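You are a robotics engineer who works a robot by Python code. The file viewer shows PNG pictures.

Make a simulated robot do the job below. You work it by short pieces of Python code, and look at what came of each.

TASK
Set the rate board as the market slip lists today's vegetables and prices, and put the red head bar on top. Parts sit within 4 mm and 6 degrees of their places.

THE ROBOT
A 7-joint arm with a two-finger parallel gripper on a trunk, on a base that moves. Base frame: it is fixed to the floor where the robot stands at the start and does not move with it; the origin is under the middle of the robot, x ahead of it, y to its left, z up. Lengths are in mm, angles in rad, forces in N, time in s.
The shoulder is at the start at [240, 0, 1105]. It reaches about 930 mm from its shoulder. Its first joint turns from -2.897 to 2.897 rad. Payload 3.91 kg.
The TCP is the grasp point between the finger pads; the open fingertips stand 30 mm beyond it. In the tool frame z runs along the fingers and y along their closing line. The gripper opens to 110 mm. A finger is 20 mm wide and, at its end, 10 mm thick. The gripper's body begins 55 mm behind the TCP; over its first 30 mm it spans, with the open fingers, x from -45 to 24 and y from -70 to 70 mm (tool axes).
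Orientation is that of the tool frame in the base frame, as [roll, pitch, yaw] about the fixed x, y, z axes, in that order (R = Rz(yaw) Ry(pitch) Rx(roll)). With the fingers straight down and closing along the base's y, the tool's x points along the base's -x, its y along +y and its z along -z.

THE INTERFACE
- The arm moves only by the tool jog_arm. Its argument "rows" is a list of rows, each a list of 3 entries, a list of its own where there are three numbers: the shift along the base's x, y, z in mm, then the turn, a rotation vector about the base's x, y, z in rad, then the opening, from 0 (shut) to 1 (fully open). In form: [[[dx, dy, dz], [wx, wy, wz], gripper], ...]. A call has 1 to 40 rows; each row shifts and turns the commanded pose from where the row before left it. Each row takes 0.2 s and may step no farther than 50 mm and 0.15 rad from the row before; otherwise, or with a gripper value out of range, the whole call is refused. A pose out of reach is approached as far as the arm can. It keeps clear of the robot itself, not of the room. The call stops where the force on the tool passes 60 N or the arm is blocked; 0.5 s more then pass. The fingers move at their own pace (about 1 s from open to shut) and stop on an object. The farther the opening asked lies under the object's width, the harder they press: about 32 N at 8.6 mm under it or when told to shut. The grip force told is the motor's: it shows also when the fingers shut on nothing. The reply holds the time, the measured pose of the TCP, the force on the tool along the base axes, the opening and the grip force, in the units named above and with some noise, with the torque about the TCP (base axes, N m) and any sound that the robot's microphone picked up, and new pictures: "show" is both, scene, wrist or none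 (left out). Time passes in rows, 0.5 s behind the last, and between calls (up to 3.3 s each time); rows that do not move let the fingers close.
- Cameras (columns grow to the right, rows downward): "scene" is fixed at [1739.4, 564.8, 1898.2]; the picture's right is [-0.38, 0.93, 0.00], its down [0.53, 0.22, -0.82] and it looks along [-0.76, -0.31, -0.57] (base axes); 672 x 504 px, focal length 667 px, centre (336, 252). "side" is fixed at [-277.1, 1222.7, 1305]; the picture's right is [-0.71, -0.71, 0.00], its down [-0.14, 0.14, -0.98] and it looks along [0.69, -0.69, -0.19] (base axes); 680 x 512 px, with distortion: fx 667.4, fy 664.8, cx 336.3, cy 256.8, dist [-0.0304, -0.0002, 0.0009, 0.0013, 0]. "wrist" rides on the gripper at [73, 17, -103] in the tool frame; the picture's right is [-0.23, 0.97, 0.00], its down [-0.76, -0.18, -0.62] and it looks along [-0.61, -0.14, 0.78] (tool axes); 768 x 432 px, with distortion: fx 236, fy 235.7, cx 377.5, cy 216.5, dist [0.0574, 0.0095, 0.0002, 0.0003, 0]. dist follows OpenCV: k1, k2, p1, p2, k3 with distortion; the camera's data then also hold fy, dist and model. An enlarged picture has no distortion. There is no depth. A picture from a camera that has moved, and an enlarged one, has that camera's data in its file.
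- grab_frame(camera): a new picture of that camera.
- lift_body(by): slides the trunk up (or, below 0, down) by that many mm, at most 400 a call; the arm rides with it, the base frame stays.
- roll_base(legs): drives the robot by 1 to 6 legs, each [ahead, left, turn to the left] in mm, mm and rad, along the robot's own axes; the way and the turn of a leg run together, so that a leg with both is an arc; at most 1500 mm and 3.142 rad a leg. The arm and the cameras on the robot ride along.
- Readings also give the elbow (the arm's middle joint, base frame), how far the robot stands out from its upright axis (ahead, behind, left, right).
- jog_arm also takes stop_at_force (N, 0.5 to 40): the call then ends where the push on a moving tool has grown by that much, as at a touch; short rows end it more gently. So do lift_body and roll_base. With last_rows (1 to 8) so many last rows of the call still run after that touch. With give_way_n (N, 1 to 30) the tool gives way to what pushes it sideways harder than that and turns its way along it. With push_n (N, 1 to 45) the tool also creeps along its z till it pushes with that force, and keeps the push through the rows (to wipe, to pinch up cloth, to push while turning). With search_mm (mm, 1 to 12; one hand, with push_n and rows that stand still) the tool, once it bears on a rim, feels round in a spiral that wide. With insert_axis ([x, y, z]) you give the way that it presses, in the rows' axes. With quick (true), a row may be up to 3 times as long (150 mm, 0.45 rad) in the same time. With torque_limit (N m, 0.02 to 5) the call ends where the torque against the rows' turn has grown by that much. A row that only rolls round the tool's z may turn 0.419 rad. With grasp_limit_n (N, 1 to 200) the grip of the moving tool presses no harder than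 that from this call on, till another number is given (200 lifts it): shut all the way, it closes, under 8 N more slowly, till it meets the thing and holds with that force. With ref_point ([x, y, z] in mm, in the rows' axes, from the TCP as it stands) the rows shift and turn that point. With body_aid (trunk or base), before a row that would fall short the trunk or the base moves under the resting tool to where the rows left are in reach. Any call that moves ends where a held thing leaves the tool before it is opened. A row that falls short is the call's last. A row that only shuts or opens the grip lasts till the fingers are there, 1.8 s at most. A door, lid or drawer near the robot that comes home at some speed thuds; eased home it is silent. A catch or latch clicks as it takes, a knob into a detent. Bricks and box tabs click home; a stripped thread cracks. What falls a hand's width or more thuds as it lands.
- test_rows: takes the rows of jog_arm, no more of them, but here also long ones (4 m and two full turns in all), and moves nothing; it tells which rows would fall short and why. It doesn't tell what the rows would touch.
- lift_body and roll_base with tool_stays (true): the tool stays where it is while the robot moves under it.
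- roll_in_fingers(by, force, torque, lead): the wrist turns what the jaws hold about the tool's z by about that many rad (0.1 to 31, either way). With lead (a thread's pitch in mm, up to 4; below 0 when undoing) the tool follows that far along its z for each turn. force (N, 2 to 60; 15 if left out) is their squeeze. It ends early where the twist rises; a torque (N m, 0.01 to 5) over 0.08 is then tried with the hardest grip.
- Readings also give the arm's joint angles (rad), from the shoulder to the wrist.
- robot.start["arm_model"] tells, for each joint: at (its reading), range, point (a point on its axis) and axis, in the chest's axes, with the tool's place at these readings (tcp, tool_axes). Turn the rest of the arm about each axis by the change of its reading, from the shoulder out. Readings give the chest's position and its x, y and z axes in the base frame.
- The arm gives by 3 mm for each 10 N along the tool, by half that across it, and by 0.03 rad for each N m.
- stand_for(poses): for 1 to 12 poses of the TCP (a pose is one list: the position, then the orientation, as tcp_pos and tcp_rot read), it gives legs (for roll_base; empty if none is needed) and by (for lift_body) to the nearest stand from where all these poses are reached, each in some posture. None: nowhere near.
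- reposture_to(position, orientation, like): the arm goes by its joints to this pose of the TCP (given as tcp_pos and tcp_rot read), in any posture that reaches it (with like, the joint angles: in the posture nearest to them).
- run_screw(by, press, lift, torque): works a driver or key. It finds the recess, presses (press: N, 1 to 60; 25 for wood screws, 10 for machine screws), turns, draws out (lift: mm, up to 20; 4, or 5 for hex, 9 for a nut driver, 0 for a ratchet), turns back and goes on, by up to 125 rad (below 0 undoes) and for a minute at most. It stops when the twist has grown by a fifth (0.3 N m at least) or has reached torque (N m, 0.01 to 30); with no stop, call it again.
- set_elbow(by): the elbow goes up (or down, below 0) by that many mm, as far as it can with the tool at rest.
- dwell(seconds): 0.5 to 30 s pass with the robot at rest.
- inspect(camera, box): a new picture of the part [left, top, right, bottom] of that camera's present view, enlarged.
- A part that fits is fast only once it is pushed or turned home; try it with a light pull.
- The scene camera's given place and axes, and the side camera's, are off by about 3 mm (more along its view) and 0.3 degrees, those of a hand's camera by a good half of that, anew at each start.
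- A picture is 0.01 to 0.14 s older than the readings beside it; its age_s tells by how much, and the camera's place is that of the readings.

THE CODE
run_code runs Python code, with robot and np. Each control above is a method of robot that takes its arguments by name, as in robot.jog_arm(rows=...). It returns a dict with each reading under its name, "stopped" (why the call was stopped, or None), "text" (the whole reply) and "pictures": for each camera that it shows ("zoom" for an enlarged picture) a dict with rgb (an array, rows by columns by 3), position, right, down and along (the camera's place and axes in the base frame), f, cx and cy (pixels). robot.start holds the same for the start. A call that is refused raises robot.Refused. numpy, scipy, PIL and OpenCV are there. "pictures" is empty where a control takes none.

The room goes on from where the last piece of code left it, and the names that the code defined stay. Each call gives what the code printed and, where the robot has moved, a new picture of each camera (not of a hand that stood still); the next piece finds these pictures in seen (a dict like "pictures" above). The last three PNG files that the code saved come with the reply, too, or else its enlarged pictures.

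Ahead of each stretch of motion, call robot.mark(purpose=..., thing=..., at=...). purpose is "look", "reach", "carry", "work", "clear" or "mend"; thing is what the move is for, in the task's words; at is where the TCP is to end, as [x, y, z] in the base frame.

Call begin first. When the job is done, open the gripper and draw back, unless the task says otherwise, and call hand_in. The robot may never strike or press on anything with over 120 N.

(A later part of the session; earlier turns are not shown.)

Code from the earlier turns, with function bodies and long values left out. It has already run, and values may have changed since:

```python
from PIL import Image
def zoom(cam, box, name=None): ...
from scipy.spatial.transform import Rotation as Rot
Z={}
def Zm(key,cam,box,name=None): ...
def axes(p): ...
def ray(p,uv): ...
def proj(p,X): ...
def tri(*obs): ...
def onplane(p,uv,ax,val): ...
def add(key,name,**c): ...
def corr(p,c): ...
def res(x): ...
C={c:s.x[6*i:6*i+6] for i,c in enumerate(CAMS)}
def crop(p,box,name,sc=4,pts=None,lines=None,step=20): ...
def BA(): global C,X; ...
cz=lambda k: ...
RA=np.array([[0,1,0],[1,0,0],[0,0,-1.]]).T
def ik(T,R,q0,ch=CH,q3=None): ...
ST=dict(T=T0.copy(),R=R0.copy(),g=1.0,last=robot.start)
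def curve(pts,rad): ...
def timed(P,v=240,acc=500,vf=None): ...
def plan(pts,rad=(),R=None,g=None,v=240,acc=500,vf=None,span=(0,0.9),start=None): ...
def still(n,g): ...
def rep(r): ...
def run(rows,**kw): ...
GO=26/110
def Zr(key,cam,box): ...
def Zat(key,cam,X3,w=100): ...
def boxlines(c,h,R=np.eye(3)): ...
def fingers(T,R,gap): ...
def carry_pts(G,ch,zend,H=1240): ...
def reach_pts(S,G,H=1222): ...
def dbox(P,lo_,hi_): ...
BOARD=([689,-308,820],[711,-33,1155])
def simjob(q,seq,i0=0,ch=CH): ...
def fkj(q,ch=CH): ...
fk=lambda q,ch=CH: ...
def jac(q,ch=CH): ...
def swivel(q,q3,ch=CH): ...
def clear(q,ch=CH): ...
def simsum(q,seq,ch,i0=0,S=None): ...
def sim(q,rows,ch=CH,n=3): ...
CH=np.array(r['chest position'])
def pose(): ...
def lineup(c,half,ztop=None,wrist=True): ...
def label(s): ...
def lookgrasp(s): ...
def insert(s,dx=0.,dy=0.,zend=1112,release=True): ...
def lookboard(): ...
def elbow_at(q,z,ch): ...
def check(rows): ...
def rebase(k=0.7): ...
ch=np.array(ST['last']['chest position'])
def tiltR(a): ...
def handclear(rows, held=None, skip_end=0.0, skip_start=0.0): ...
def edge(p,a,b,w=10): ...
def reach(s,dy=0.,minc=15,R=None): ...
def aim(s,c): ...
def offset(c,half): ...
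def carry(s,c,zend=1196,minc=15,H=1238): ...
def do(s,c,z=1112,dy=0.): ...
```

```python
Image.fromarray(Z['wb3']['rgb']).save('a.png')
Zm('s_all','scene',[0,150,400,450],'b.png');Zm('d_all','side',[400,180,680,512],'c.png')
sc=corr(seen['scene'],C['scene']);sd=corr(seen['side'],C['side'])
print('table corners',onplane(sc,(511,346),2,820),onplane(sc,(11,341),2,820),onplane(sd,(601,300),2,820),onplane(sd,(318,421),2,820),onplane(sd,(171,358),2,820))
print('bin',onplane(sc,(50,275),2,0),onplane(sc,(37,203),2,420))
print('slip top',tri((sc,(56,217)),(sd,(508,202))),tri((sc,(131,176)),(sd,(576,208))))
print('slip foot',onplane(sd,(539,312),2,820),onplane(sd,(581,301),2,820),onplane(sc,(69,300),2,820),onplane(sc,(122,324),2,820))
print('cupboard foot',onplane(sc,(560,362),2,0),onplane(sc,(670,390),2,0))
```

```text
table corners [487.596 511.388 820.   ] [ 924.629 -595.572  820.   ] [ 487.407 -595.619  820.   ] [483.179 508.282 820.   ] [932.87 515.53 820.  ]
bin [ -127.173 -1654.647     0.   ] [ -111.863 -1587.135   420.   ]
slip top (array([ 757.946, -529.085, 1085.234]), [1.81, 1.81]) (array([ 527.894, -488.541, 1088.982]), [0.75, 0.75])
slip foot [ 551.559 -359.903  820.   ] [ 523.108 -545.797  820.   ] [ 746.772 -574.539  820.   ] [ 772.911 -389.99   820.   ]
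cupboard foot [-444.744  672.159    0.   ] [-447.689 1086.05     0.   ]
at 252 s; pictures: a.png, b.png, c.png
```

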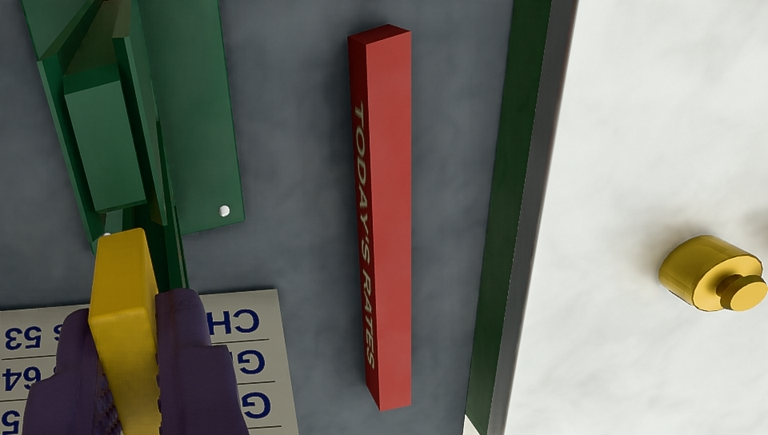

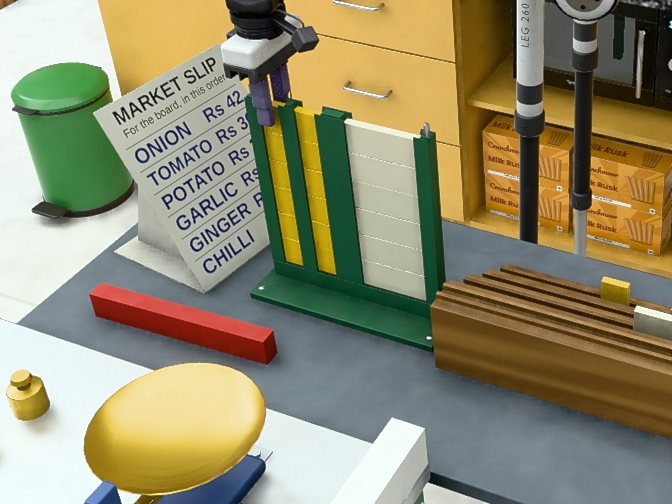

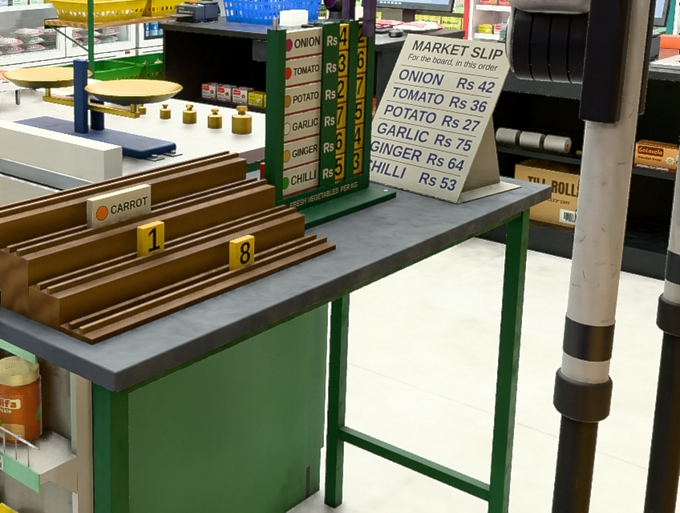

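```python
BW=dict(FL=(367,43),BL=(412,31),BR=(411,406),FR=(381,411),FLb=(347,37));BS=dict(FR=(98,136),FL=(590,270),BL=(561,306),BR=(63,169),FLb=(601,335))
BX={}
for k in BW: BX[k],e=tri((cz('wb3'),BW[k]),(cz('s_bar'),BS[k]));print(k,BX[k].round(1),e,onplane(cz('s_bar'),BS[k],2,862 if k!='FLb' else 820).round(1))
from scipy.spatial import cKDTree
def quad(a,b,c,d,n=30):
    a,b,c,d=map(np.array,(a,b,c,d));return np.array([(1-v)*((1-u)*a+u*b)+v*((1-u)*d+u*c) for u in np.linspace(0,1,n) for v in np.linspace(0,1,n)])
SP=np.r_[quad((758,-529,1088),(528,-488,1089),(552,-355,820),(773,-390,820)),quad((758,-529,1088),(528,-488,1089),(523,-546,820),(747,-575,820))];KT=cKDTree(SP)
def clear(q,ch=CH):
    t,R,P=fk(q,ch);m={}
    for nm,a,b,rad in(('upper',P[1],P[3],55),('elbow',P[3],P[3],65),('fore',P[3],P[5],42),('wrist',P[5],P[5],62)):
        pts=np.linspace(a,b,25);m[nm+'-board']=dbox(pts,*BOARD).min()-rad;m[nm+'-slip']=KT.query(pts)[0].min()-rad
    k=min(m,key=m.get);return round(m[k]),k
GB=np.array([857.3,-359.5,862]);RB=Rot.from_rotvec([0,0,0.036]).as_matrix()@RA
q0=sim(ST['last']['joint angles'],[[[0,0,80],[0,0,0],0]],ch,4)[-1];S=ST['T']+[0,0,80]
for bx in(60,100,135):
    for by in(-90,-150,-200,-250,-300,-350):
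        c2=ch+[bx,by,0];S2=S+[bx,by,0]
        Q=sim(q0,plan([(GB[0],GB[1],S2[2]),GB],[(80,80)],R=RB,start=S2),c2,2);q=Q[-1]
        print(bx,by,fk(q,c2)[2][3].round(0),min(clear(a,c2) for a in Q),[(z,)+clear(elbow_at(q,z,c2),c2) for z in(1160,1200,1240,1280)])
```

```text
FL [ 840.2 -218.2  863.3] [0.02, 0.02] [ 839.1 -219.2  862. ]
BL [ 865.9 -217.6  862.8] [0.65, 0.65] [ 865.1 -217.6  862. ]
BR [ 876.6 -499.6  862.9] [0.4, 0.4] [ 876. -500.  862.]
FR [ 851.3 -499.   864.1] [0.19, 0.19] [ 849.5 -501.4  862. ]
FLb [ 839.6 -219.5  820.4] [0.04, 0.04] [ 839.3 -219.8  820. ]
60 -90 [ 502. -388. 1128.] (22, 'fore-board') [(1160, 21, 'fore-board'), (1200, 16, 'fore-board'), (1240, 4, 'fore-board'), (1280, -15, 'fore-board')]
60 -150 [ 512. -442. 1133.] (1, 'elbow-slip') [(1160, 21, 'elbow-slip'), (1200, 39, 'fore-board'), (1240, 31, 'fore-board'), (1280, 14, 'fore-board')]
60 -200 [ 525. -482. 1138.] (-16, 'elbow-slip') [(1160, 6, 'elbow-slip'), (1200, 48, 'elbow-slip'), (1240, 48, 'fore-board'), (1280, 35, 'fore-board')]
60 -250 [ 542. -519. 1143.] (-4, 'elbow-slip') [(1160, 10, 'elbow-slip'), (1200, 43, 'fore-slip'), (1240, 63, 'fore-board'), (1280, 52, 'fore-board')]
60 -300 [ 561. -550. 1149.] (-3, 'fore-slip') [(1160, 5, 'fore-slip'), (1200, 33, 'fore-slip'), (1240, 61, 'fore-slip'), (1280, 65, 'fore-board')]
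60 -350 [ 582. -577. 1154.] (-5, 'fore-slip') [(1160, -1, 'fore-slip'), (1200, 26, 'fore-slip'), (1240, 53, 'fore-slip'), (1280, 76, 'fore-board')]
100 -90 [ 505. -411. 1130.] (25, 'elbow-slip') [(1160, 31, 'fore-board'), (1200, 27, 'fore-board'), (1240, 20, 'fore-board'), (1280, 6, 'fore-board')]
100 -150 [ 518. -464. 1136.] (-11, 'elbow-slip') [(1160, 10, 'elbow-slip'), (1200, 49, 'fore-board'), (1240, 43, 'fore-board'), (1280, 32, 'fore-board')]
100 -200 [ 535. -504. 1142.] (-10, 'elbow-slip') [(1160, 7, 'elbow-slip'), (1200, 46, 'elbow-slip'), (1240, 60, 'fore-board'), (1280, 51, 'fore-board')]
100 -250 [ 555. -541. 1149.] (-1, 'fore-slip') [(1160, 7, 'fore-slip'), (1200, 35, 'fore-slip'), (1240, 63, 'fore-slip'), (1280, 66, 'fore-board')]
100 -300 [ 579. -572. 1156.] (-3, 'fore-slip') [(1160, 0, 'fore-slip'), (1200, 27, 'fore-slip'), (1240, 53, 'fore-slip'), (1280, 79, 'fore-board')]
100 -350 [ 603. -598. 1163.] (-3, 'fore-slip') [(1160, -5, 'fore-slip'), (1200, 20, 'fore-slip'), (1240, 45, 'fore-slip'), (1280, 72, 'fore-slip')]
135 -90 [ 508. -425. 1131.] (13, 'elbow-slip') [(1160, 31, 'elbow-slip'), (1200, 34, 'fore-board'), (1240, 29, 'fore-board'), (1280, 18, 'fore-board')]
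135 -150 [ 524. -479. 1138.] (-15, 'elbow-slip') [(1160, 7, 'elbow-slip'), (1200, 48, 'elbow-slip'), (1240, 52, 'fore-board'), (1280, 43, 'fore-board')]
135 -200 [ 543. -520. 1145.] (-2, 'elbow-slip') [(1160, 11, 'elbow-slip'), (1200, 41, 'fore-slip'), (1240, 68, 'fore-board'), (1280, 61, 'fore-board')]
135 -250 [ 567. -557. 1153.] (-1, 'fore-slip') [(1160, 3, 'fore-slip'), (1200, 30, 'fore-slip'), (1240, 57, 'fore-slip'), (1280, 76, 'fore-board')]
135 -300 [ 594. -588. 1162.] (-2, 'fore-slip') [(1160, -3, 'fore-slip'), (1200, 22, 'fore-slip'), (1240, 47, 'fore-slip'), (1280, 73, 'fore-slip')]
135 -350 [ 622. -614. 1171.] (-1, 'fore-slip') [(1160, -7, 'fore-slip'), (1200, 16, 'fore-slip'), (1240, 41, 'fore-slip'), (1280, 66, 'fore-slip')]
at 252 s; pictures: none, as the robot has not moved
```

```python
GB=np.array([857.8,-359.2,862]);RB=Rot.from_rotvec([0,0,0.038]).as_matrix()@RA
for bx,by in((60,-230),(80,-220),(100,-210),(120,-190)):
    c2=ch+[bx,by,0];S2=S+[bx,by,0]
    Q=sim(q0,plan([(GB[0],GB[1],S2[2]-60),GB+[0,0,150]],[(80,80)],R=RB,start=S2),c2,2);q=Q[-1]
    print(bx,by,'stop',fk(q,c2)[2][3].round(0),min(clear(a,c2) for a in Q),clear(elbow_at(q,fk(q,c2)[2][3][2]-25,c2),c2))
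    q=elbow_at(q,1320,c2);Q=sim(q,plan([GB],start=GB+[0,0,150]),c2,2);print('  q2',q[1].round(2),'grasp',fk(Q[-1],c2)[2][3].round(0),min(clear(a,c2) for a in Q),[(z,)+clear(elbow_at(Q[-1],z,c2),c2) for z in(1200,1240)])
    q=elbow_at(Q[-1],1245,c2);Q=sim(q,plan([(GB[0],GB[1],1222),(700,-170,1222),(700,-170,1178)],[(200,130),(30,15)],start=GB),c2,2)
    print('  carry',min(clear(a,c2) for a in Q),Q.max(0).round(2),(Q[:,1]+Q[:,5]).max().round(2),fk(Q[-1],c2)[2][3].round(0))
    d=np.array([700-bx,-170-by,1222])-S;print('  ',robot.test_rows(rows=[[[0,0,80],[0,0,0],GO],[d.tolist(),[0,0,0],GO],[[0,0,-45],[0,0,0],GO]])['text'])
```

```text
60 -230 stop [ 527. -506. 1216.] (63, 'elbow-slip') (39, 'elbow-slip')
  q2 2.07 grasp [ 561. -468. 1241.] (56, 'fore-board') [(1200, 46, 'elbow-slip'), (1240, 57, 'fore-board')]
  carry (56, 'fore-board') [ 1.03  2.16 -1.26  1.96 -0.91  1.67 -0.58] 3.84 [ 490. -465. 1361.]
   every row is in reach
80 -220 stop [ 529. -510. 1217.] (65, 'elbow-slip') (40, 'elbow-slip')
  q2 2.06 grasp [ 564. -475. 1242.] (59, 'fore-board') [(1200, 46, 'elbow-slip'), (1240, 60, 'fore-board')]
  carry (59, 'fore-board') [ 1.1   2.16 -1.21  2.02 -0.89  1.67 -0.57] 3.83 [ 493. -467. 1363.]
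   every row is in reach
100 -210 stop [ 530. -513. 1218.] (66, 'elbow-slip') (42, 'elbow-slip')
  q2 2.06 grasp [ 566. -481. 1242.] (61, 'fore-board') [(1200, 45, 'fore-slip'), (1240, 63, 'fore-board')]
  carry (61, 'fore-board') [ 1.18  2.16 -1.17  2.08 -0.87  1.67 -0.57] 3.83 [ 494. -467. 1365.]
   every row is in reach
120 -190 stop [ 527. -506. 1217.] (64, 'elbow-slip') (40, 'elbow-slip')
  q2 2.06 grasp [ 565. -477. 1242.] (60, 'fore-board') [(1200, 46, 'elbow-slip'), (1240, 61, 'fore-board')]
  carry (60, 'fore-board') [ 1.28  2.16 -1.12  2.15 -0.84  1.66 -0.6 ] 3.83 [ 485. -461. 1367.]
   every row is in reach
at 252 s; pictures: scene, wrist, side
```

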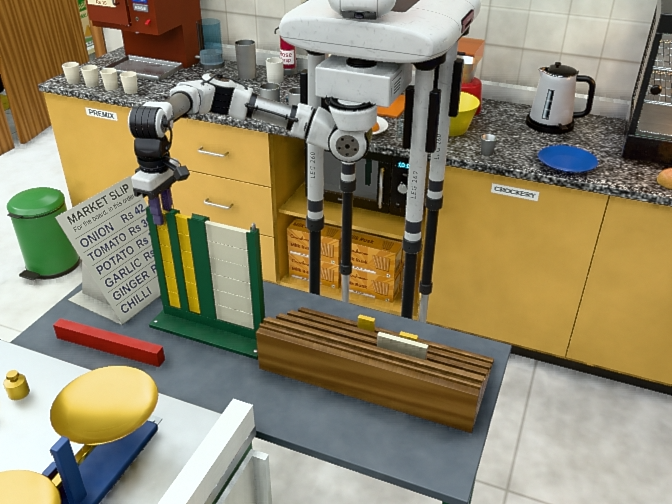

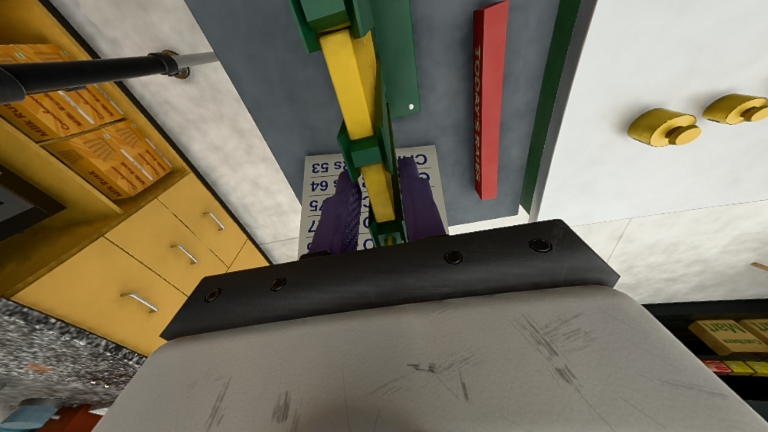

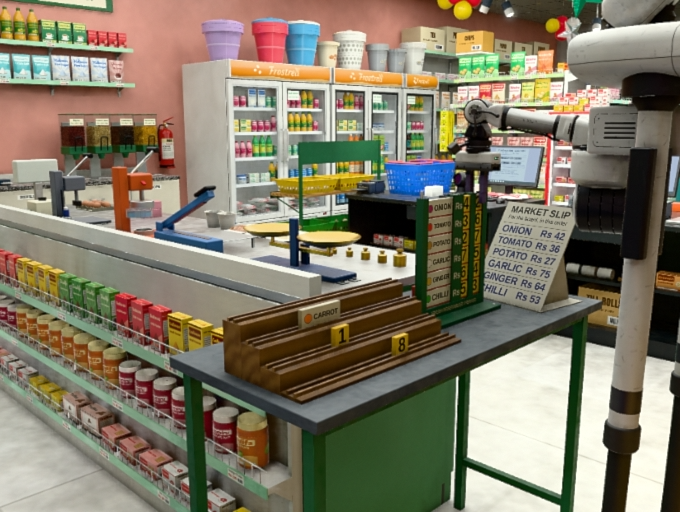

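```python
S=ST['T'].copy();rows=plan([(S[0],S[1],1215),(755,-298,1215)],[(25,40)],v=150);print(handclear(rows,skip_start=2),check(rows))
robot.mark(purpose='clear',thing='digit tile 2',at=[755,-298,1215]);r=run(rows);assert not r['stopped']
robot.mark(purpose='reach',thing='red head bar',at=GB.tolist())
r=robot.roll_base(legs=[[80,-220,0]],tool_stays=True);ST['last']=r;print(r['text']);rep(r)
```

```text
rows 6 clear (133, 'wrist-board') if lower (161, 'fore-board') elbow-> [ 414. -285. 1301.]
20.9 133
t 253.8 stop None pos [754.6, -299.7, 1216.0] err [-0.4 -1.7  1. ] rot [ 2.  3. -2.] F [0.1, 0.1, 0.8] M [-0.03, 0.06, -0.03] gap 26.2 0.1 elbow [414.5, -286.9, 1303.3] chest [140.1, 0.1, 1163.0]
time_s: 259.3
tcp_pos: [753.6, -300.2, 1216.3]
tcp_rot: [-3.141, -0.001, 1.565]
wrist_force: [-0.5, 0.7, 0.8]
ft_torque: [-0.04, -0.03, -0.01]
finger_gap: 26.2
gripper_force: 0.0
joint angles: [1.187, 2.026, -1.241, 1.763, -1.051, 1.775, -0.86]
elbow: [471.5, -501.4, 1334.3]
trunk travel left (down, up): [-678.0, 4.0]
robot x, y, heading: [78.8, -218.1, -0.0]
stands out: [731.0, 340.0, 340.0, 358.0]
chest position: [219.2, -220.9, 1164.0]
chest axes: [[1.0, -0.0007, 0.0002], [0.0007, 1.0, -0.0001], [-0.0002, 0.0001, 1.0]]
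t 259.3 stop None pos [753.6, -300.2, 1216.3] err [-1.4 -2.2  1.3] rot [ 1.  1. -4.] F [-0.5, 0.7, 0.8] M [-0.04, -0.03, -0.01] gap 26.2 0.0 elbow [471.5, -501.4, 1334.3] chest [219.2, -220.9, 1164.0]
at 259 s; pictures: scene, wrist, side
```

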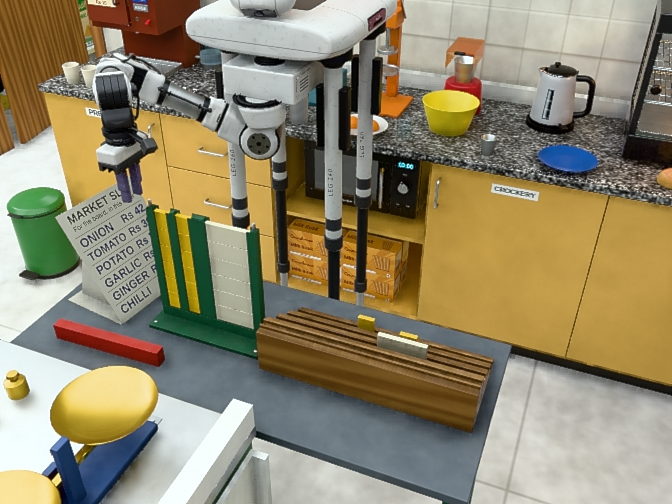

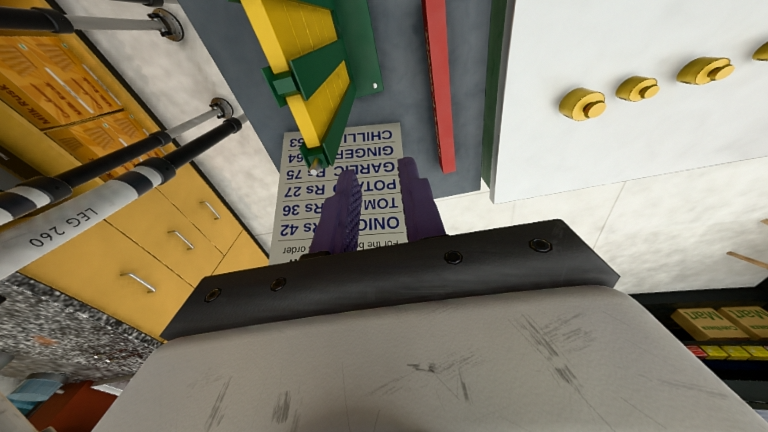

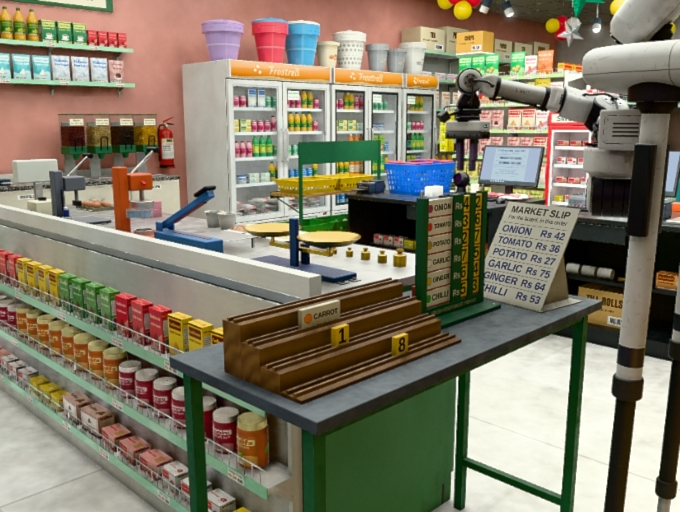

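```python
ch=np.array(ST['last']['chest position']);rebase(1.0)
sc=corr(seen['scene'],C['scene']);wr=corr(seen['wrist'],C['wrist'])
o,d1=ray(wr,(514,10));_,d2=ray(wr,(495,195));n=np.cross(d1,d2)
for uv in((5,303),(245,385)):
    o2,d=ray(cz('s_bar'),uv);print('counter edge',o2+d*np.dot(o-o2,n)/np.dot(d,n))
T,R=pose();LL=fingers(T,R,26.2)
Zat('s1','scene',T);Zat('d1','side',T)
crop(cz('s1'),(200,160,480,420),'a.png',2,lines=[proj(cz('s1'),l) for l in LL],step=40)
crop(cz('d1'),(200,160,480,420),'b.png',2,lines=[proj(cz('d1'),l) for l in LL],step=40)
for zs in(1000,950,920,862):
    rows=plan([(GB[0],GB[1],1200),(GB[0],GB[1],zs)],[(110,130)],R=RB,g=48/110,v=200);print(zs,handclear(rows));check(rows)
```

```text
counter edge [ 961.508 -459.005  861.327]
counter edge [ 961.447 -321.674  859.711]
1000 39.2
rows 10 clear (65, 'elbow-slip') if lower (16, 'elbow-slip') elbow-> [ 530. -510. 1217.]
950 39.3
rows 11 clear (41, 'elbow-slip') if lower (-7, 'elbow-slip') elbow-> [ 533. -511. 1192.]
920 39.3
rows 12 clear (26, 'elbow-slip') if lower (-21, 'elbow-slip') elbow-> [ 535. -511. 1177.]
862 39.3
rows 13 clear (-4, 'elbow-slip') if lower (-45, 'elbow-slip') elbow-> [ 539. -508. 1147.]
at 259 s; pictures: a.png, b.png
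```

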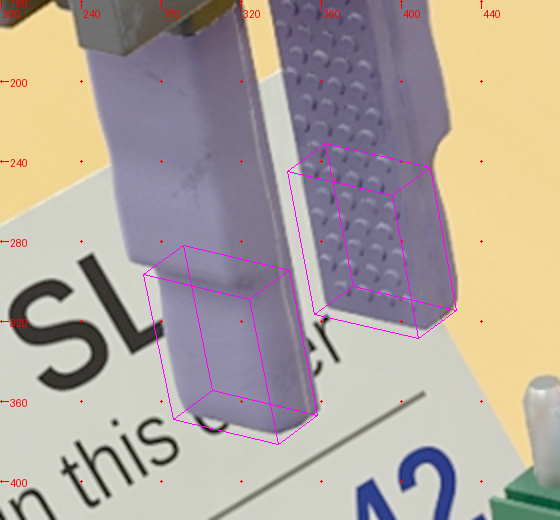

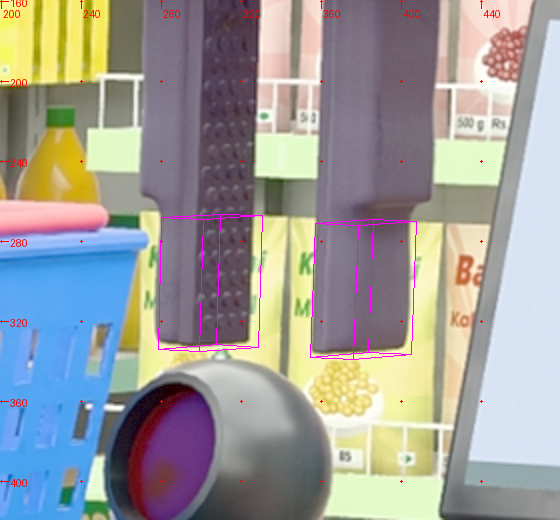

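```python
GBo=48/110
rows=plan([(GB[0],GB[1]-1,1200),(GB[0],GB[1]-1,1005)],[(110,130)],R=RB,g=GBo,v=200)
r=run(rows);assert not r['stopped'];print(r['joint angles'],clear(np.array(r['joint angles']),ch))
r=robot.set_elbow(by=float(1330-r['elbow'][2]));ST['last']=r;rep(r);print(r['joint angles'],clear(np.array(r['joint angles']),ch))
T,R=pose();Rb=Rot.from_rotvec([0,0,0.038]).as_matrix();LL=fingers(T,R,48)+boxlines(GB-[0,0,21],[13,141,21],Rb)
Zr('w1','wrist',[200,0,640,260]);crop(cz('w1'),(150,0,550,430),'c.png',2,lines=[proj(cz('w1'),l) for l in LL],step=40)
check(plan([GB],v=120))
```

```text
t 261.4 stop None pos [856.8, -359.4, 1004.0] err [-1.   0.8 -1. ] rot [ 1.  1. 36.] F [-0.2, -0.5, -0.8] M [0.0, -0.01, 0.02] gap 48.0 0.1 elbow [526.4, -511.9, 1215.6] chest [219.4, -221.1, 1163.9]
[1.042, 1.726, -1.606, 1.574, -1.414, 1.538, -1.079] (66, 'elbow-slip')
t 262.8 stop None pos [856.3, -360.6, 1005.3] err [-1.5 -0.4  0.3] rot [ 3.  3. 36.] F [-0.9, 0.1, -0.4] M [0.03, -0.01, -0.02] gap 48.0 0.1 elbow [533.0, -459.2, 1327.4] chest [219.4, -221.3, 1163.9]
[0.942, 2.1, -2.03, 1.573, -0.991, 1.18, -1.22] (91, 'fore-board')
rows 8 clear (56, 'fore-board') if lower (52, 'fore-slip') elbow-> [ 569. -466. 1257.]
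at 263 s; pictures: scene, wrist, side, c.png
```

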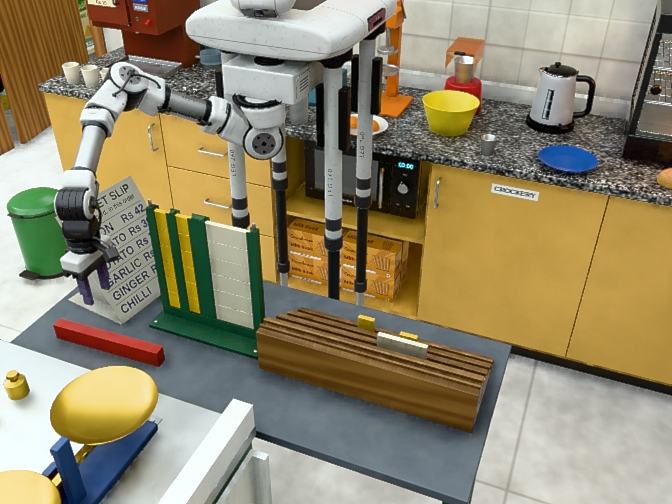

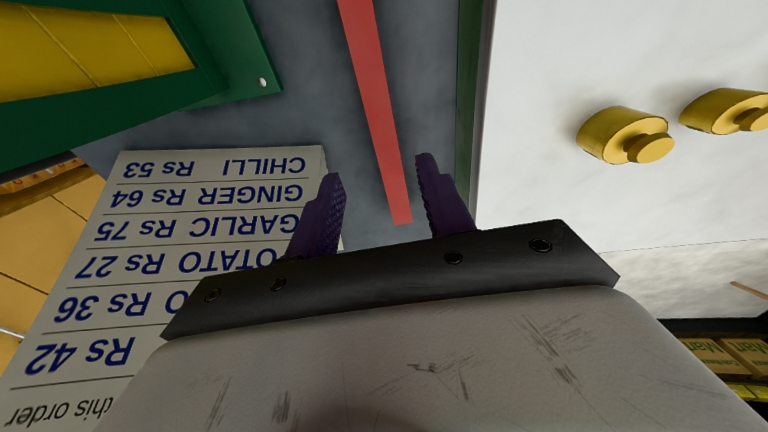

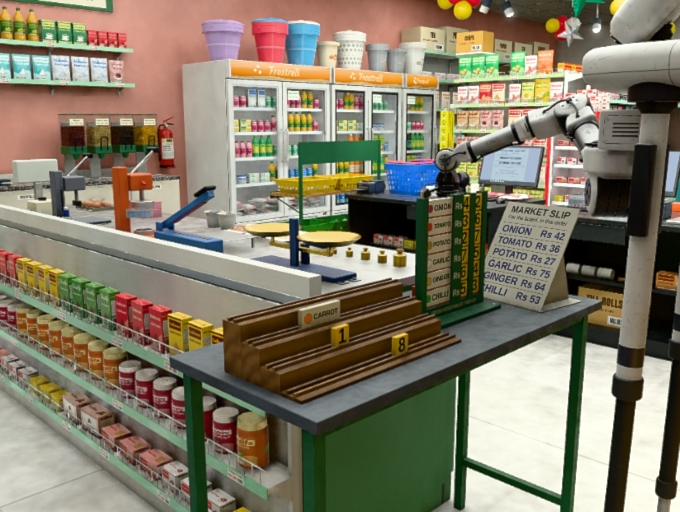

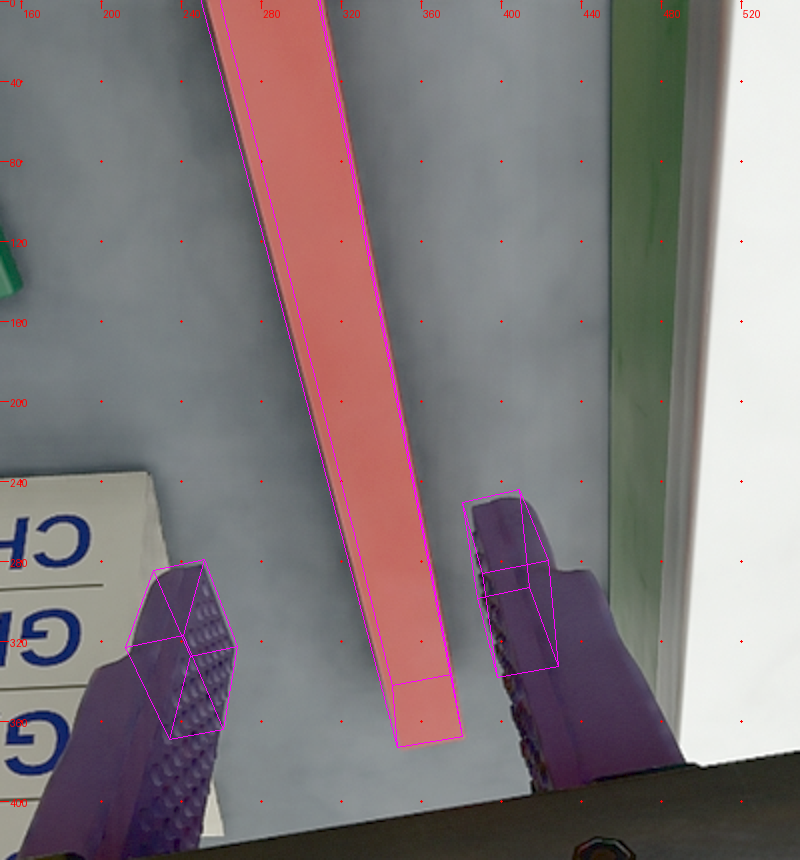

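```python
rebase(.7)
r=run(plan([GB+[0,-1,0.5]],v=140,vf=lambda q,u,L:140 if L-u>50 else 100)+still(1,0));assert not r['stopped'] and 22<r['finger_gap']<27
print(clear(np.array(r['joint angles']),ch))
T,R=pose();BOFF=T-GB;print(BOFF)
held=(np.array([[x,y,z] for x in(-13,13) for y in np.linspace(-141,141,60) for z in(0,-21,-42)])@Rb.T+GB-T)@R
PC=np.array([699.9,-170.1]);RP=Rot.from_rotvec([0,0,-0.003]).as_matrix()@RA;S=ST['T'].copy()
tgt=(PC[0]+0.4,PC[1]-1.0)
for k in(1,.8,.6,.5):
    rows=plan([(S[0],S[1],1228),(tgt[0],tgt[1],1228),(tgt[0],tgt[1],1202)],[(k*260,k*180),(50,18)],R=RP,v=200,span=(.3,.85),vf=lambda q,u,L:(110 if u<25 else 200) if L-u>70 else 110)
    h=handclear(rows,held,skip_end=15);print(k,h)
    if h>20:break
assert h>20 and check(rows)>30
robot.mark(purpose='carry',thing='red head bar',at=[tgt[0],tgt[1],1178]);r=run(rows)
```

```text
time_s: 265.4
tcp_pos: [869.7, -361.8, 891.2]
tcp_rot: [3.069, 0.003, 1.609]
wrist_force: [-0.1, -0.1, 5.3]
ft_torque: [-0.01, -0.08, -0.02]
finger_gap: 19.2
gripper_force: 1.4
joint angles: [0.956, 1.817, -2.011, 1.576, -1.342, 1.08, -1.087]
elbow: [546.9, -492.0, 1234.9]
joints allow a turn about the tool's z of: [4.363, -1.92]
trunk travel left (down, up): [-679.0, 3.0]
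robot x, y, heading: [78.9, -218.2, -0.0]
stands out: [843.0, 340.0, 340.0, 347.0]
chest position: [217.9, -220.9, 1163.8]
chest axes: [[1.0, -0.0008, 0.001], [0.0008, 1.0, -0.0001], [-0.001, 0.0001, 1.0]]
stops so far: 1, the hardest at 66 N
stopped in row 9: the force on the tool passed its limit at 66 N (the readings are from after the stop); the commanded pose is now the measured one
t 265.4 stop stopped in row 9: the force on the tool passed its limit at 66 N (the readings are from after the stop); the commanded pose is now the measured one pos [869.7, -361.8, 891.2] err [0. 0. 0.] rot [ -2. -73.  40.] F [-0.1, -0.1, 5.3] M [-0.01, -0.08, -0.02] gap 19.2 1.4 elbow [546.9, -492.0, 1234.9] chest [217.9, -220.9, 1163.8]
Traceback (most recent call last):
  File "code49", line 2, in <module>
    r=run(plan([GB+[0,-1,0.5]],v=140,vf=lambda q,u,L:140 if L-u>50 else 100)+still(1,0));assert not r['stopped'] and 22<r['finger_gap']<27
                                                                                                ^^^^^^^^^^^^^^^^^^^^^^^^^^^^^^^^^^^^^^^^^^
AssertionError
at 265 s; hardest force stop 66 N; pictures: scene, wrist, side
```

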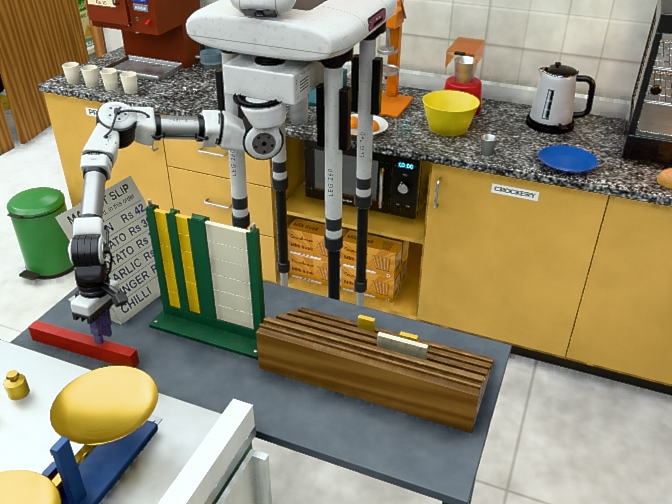

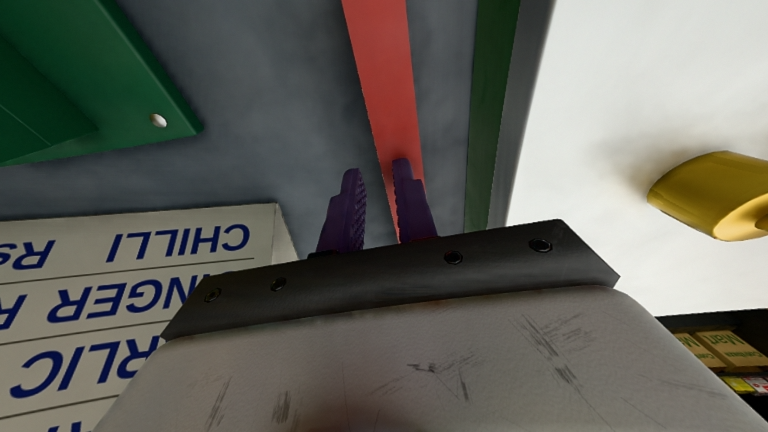

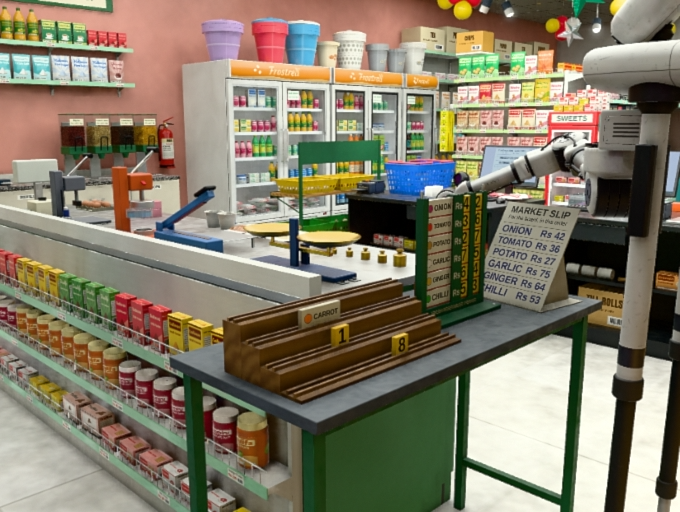

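```python
Zm('s_bar2','scene',[15,290,155,395],'a.png')
Zr('w1','wrist',[200,0,640,260]);Image.fromarray(Z['w1']['rgb']).save('b.png')
Zm('s_all2','scene',[0,150,400,450],'c.png')
```

```text
at 265 s; pictures: a.png, b.png, c.png
```

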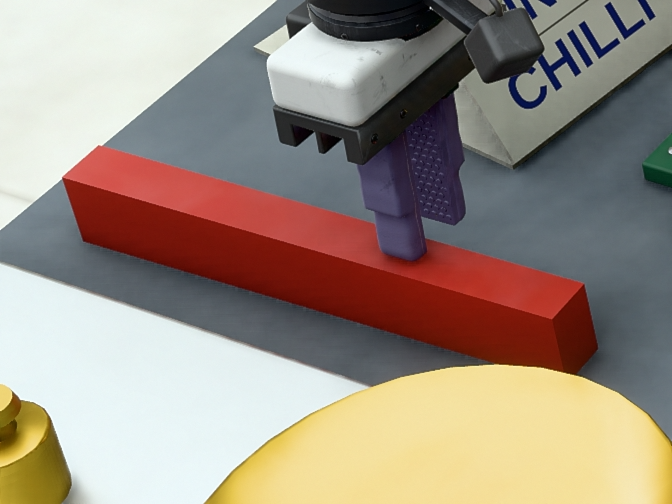

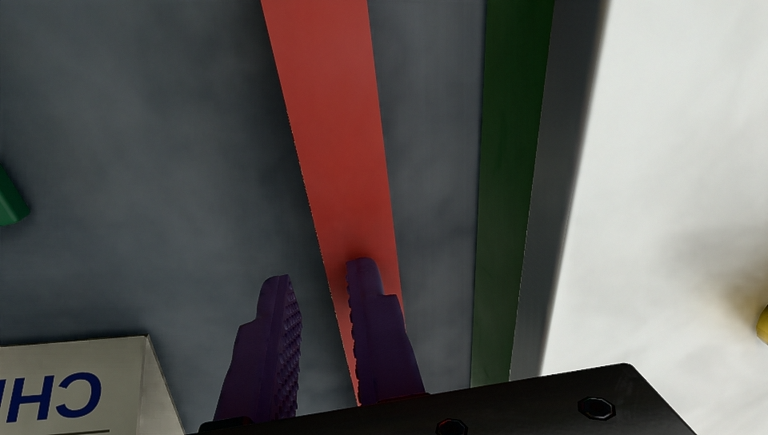

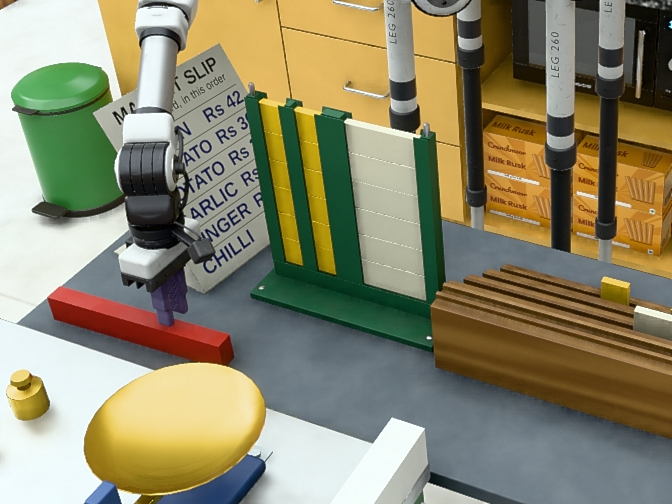

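```python
p=cz('s_bar2');cs={k:onplane(p,uv,2,862) for k,uv in dict(FR=(101,145),FL=(585,283),BL=(554,319),BR=(63,178)).items()}
print(cs);GB2=np.mean(list(cs.values()),0);d=cs['FL']+cs['BL']-cs['FR']-cs['BR'];yaw2=np.arctan2(-d[0],d[1]);print(GB2,yaw2,np.linalg.norm(d)/2)
RB2=Rot.from_rotvec([0,0,yaw2]).as_matrix()@RA;ax=d/np.linalg.norm(d);S=ST['T'].copy()
for off in(0,20,40,55):
    G=GB2+ax*off;rows=plan([S+[0,0,22],(G[0],G[1],S[2]+22),G],[(12,5),(5,15)],R=RB2,g=.5,v=100,span=(.1,.6));Q=sim(ST['last']['joint angles'],rows,ch,2)
    print(off,fk(Q[-1],ch)[2][3].round(0),min(clear(a,ch) for a in Q),clear(elbow_at(Q[-1],1205,ch),ch))
```

```text
{'FR': array([ 877.044, -550.12 ,  862.   ]), 'FL': array([ 869.041, -268.37 ,  862.   ]), 'BL': array([ 894.85 , -266.945,  862.   ]), 'BR': array([ 903.654, -549.422,  862.   ])}
[ 886.147 -408.714  862.   ] 0.029778119241976476 282.2385631362493
0 [ 561. -487. 1204.] (45, 'fore-slip') (45, 'fore-slip')
20 [ 566. -482. 1207.] (54, 'fore-slip') (52, 'elbow-slip')
40 [ 571. -477. 1209.] (57, 'elbow-slip') (52, 'elbow-slip')
55 [ 575. -472. 1211.] (59, 'elbow-slip') (53, 'elbow-slip')
at 265 s; pictures: none, as the robot has not moved
```

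```python
G=GB2+ax*8+[0,-1,0.5]
rows=plan([S+[0,0,28],(G[0],G[1],S[2]+28),(G[0],G[1],S[2]+14)],[(16,16),(16,12)],R=RB2,g=.5,v=90,span=(.15,.9));rows[0][2]=19.2/110
assert check(rows)>15
robot.mark(purpose='mend',thing='red head bar',at=G.tolist());r=run(rows);print(clear(np.array(r['joint angles']),ch))
T,R=pose();Rb=Rot.from_rotvec([0,0,yaw2]).as_matrix();LL=fingers(T,R,55)+boxlines(GB2-[0,0,21],[13,141,21],Rb)
Zr('w1','wrist',[200,0,640,260]);crop(cz('w1'),(150,0,550,430),'c.png',2,lines=[proj(cz('w1'),np.linspace(l[0],l[1],20)) for l in LL],step=40)
Zm('s_bar3','scene',[15,290,155,395]);crop(cz('s_bar3'),(0,60,672,420),'a.png',2,lines=[proj(cz('s_bar3'),l) for l in LL],step=80)
check(plan([G],v=100))
```

```text
rows 6 clear (62, 'fore-board') if lower (26, 'elbow-slip') elbow-> [ 554. -487. 1229.]
t 267.0 stop None pos [885.6, -400.5, 903.6] err [-0.3  1.2 -1.6] rot [ 2. 11. 30.] F [0.1, -0.1, 0.4] M [0.01, 0.03, -0.01] gap 54.4 0.0 elbow [557.1, -484.5, 1226.3] chest [219.7, -221.6, 1164.3]
(69, 'fore-slip')
rows 4 clear (46, 'fore-slip') if lower (-2, 'elbow-slip') elbow-> [ 565. -484. 1202.]
at 267 s; pictures: scene, wrist, side, c.png, a.png
```

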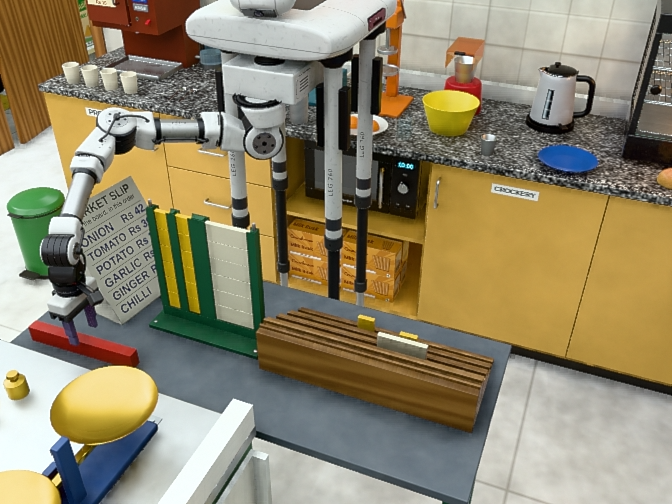

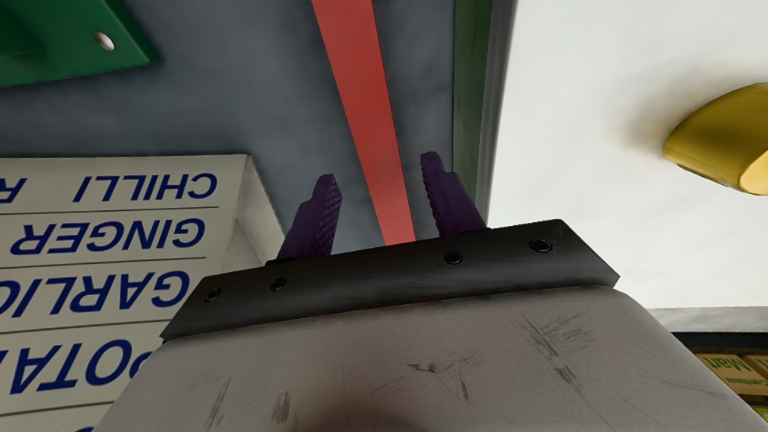

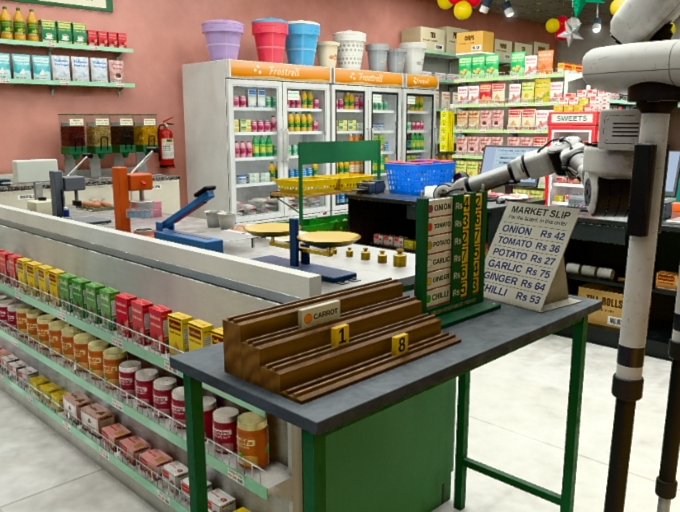

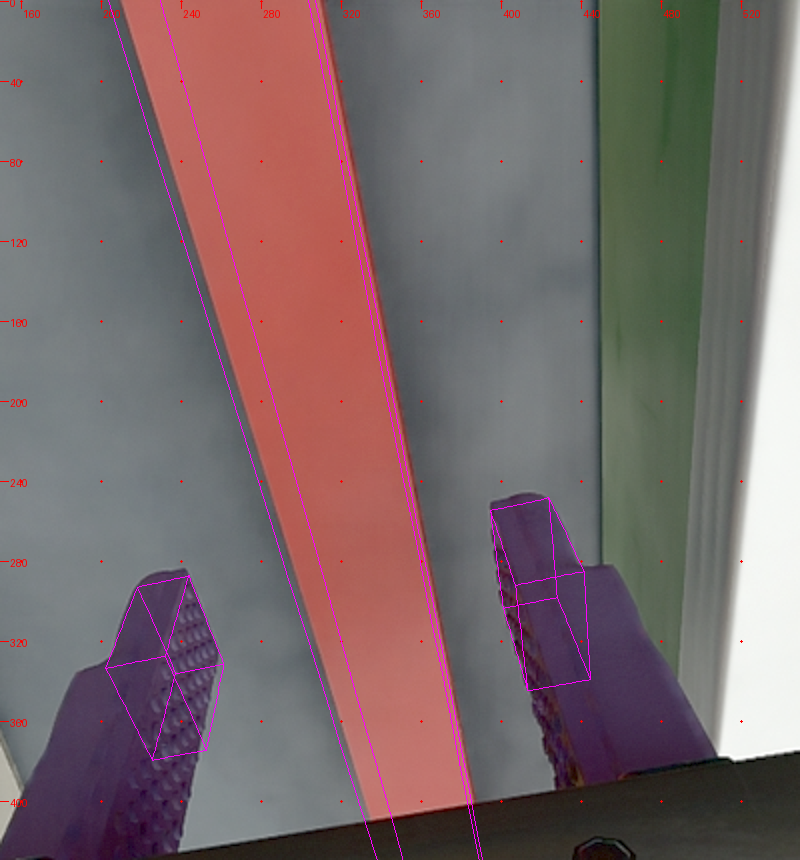

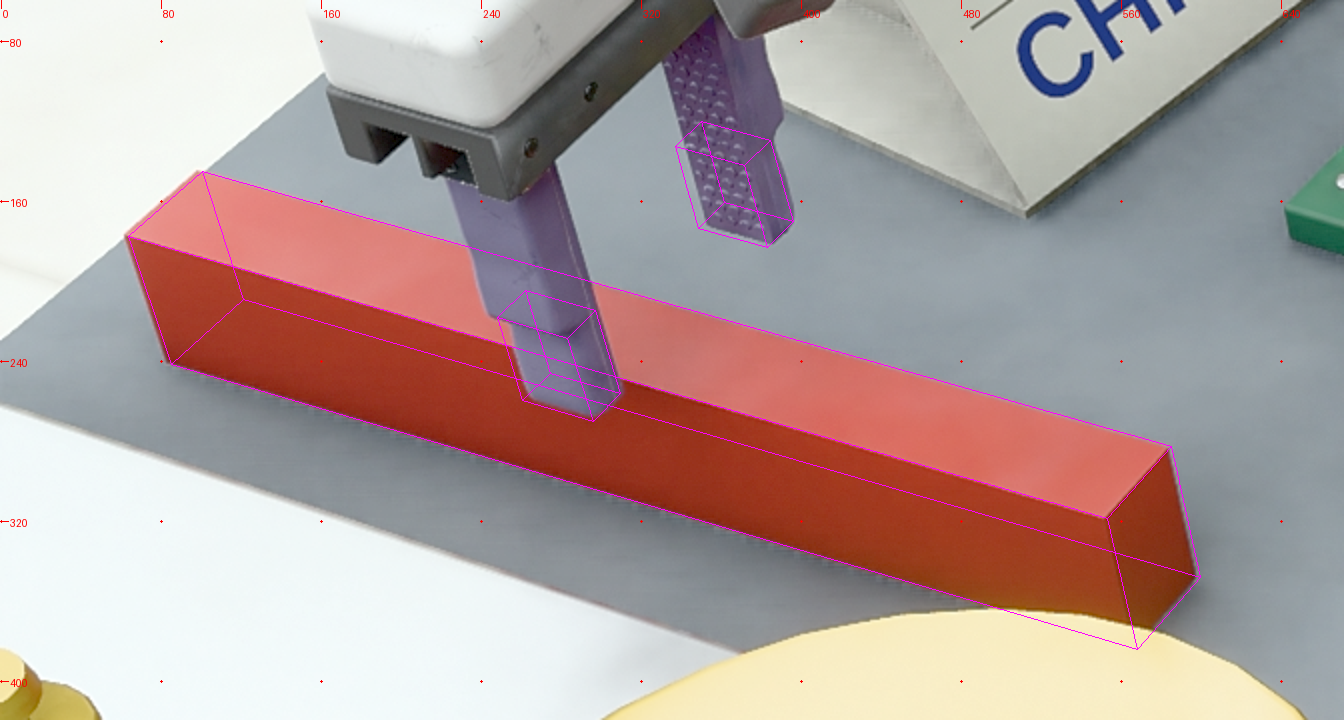

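```python
rebase(.7);d=(G+[1,0.5,0]-ST['T'])/4
robot.mark(purpose='reach',thing='red head bar',at=G.tolist())
r=run([[d.tolist(),[-0.0004,-0.0024,0],.5]]*4,stop_at_force=8);assert not r['stopped'];print(clear(np.array(r['joint angles']),ch))
Zm('s_bar4','scene',[15,290,155,395]);red=lambda a:(a[...,0].astype(int)-a[...,1]>70)&(a[...,1]<110)
m3,m4=red(Z['s_bar3']['rgb']),red(Z['s_bar4']['rgb']);ch_=(m3^m4)[:,np.r_[0:150,450:672]].sum();print('changed px',ch_);assert ch_<600
r=run(still(1,0));ST['R']=RB2.copy()
Zm('s_bar4','scene',[15,290,155,395]);T,R=pose();LL=fingers(T,R,26)+boxlines(GB2-[0,0,21],[13,141,21],Rb)
crop(cz('s_bar4'),(0,60,672,420),'a.png',2,lines=[proj(cz('s_bar4'),l) for l in LL],step=80)
```

```text
t 269.1 stop None pos [887.1, -401.9, 860.1] err [ 0.2 -0.7 -2.4] rot [ 2.  9. 30.] F [0.0, -0.2, -0.1] M [-0.01, 0.01, -0.01] gap 54.4 0.1 elbow [561.4, -482.5, 1202.5] chest [219.7, -221.6, 1164.3]
(47, 'fore-slip')
changed px 239
t 270.3 stop None pos [887.0, -401.7, 859.9] err [ 0.1 -0.5 -2.6] rot [-1.  4. 31.] F [-0.3, 0.3, -0.1] M [-0.01, 0.01, -0.02] gap 25.7 31.7 elbow [561.1, -487.3, 1201.8] chest [219.7, -221.6, 1164.3]
at 270 s; pictures: scene, wrist, side, a.png
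```

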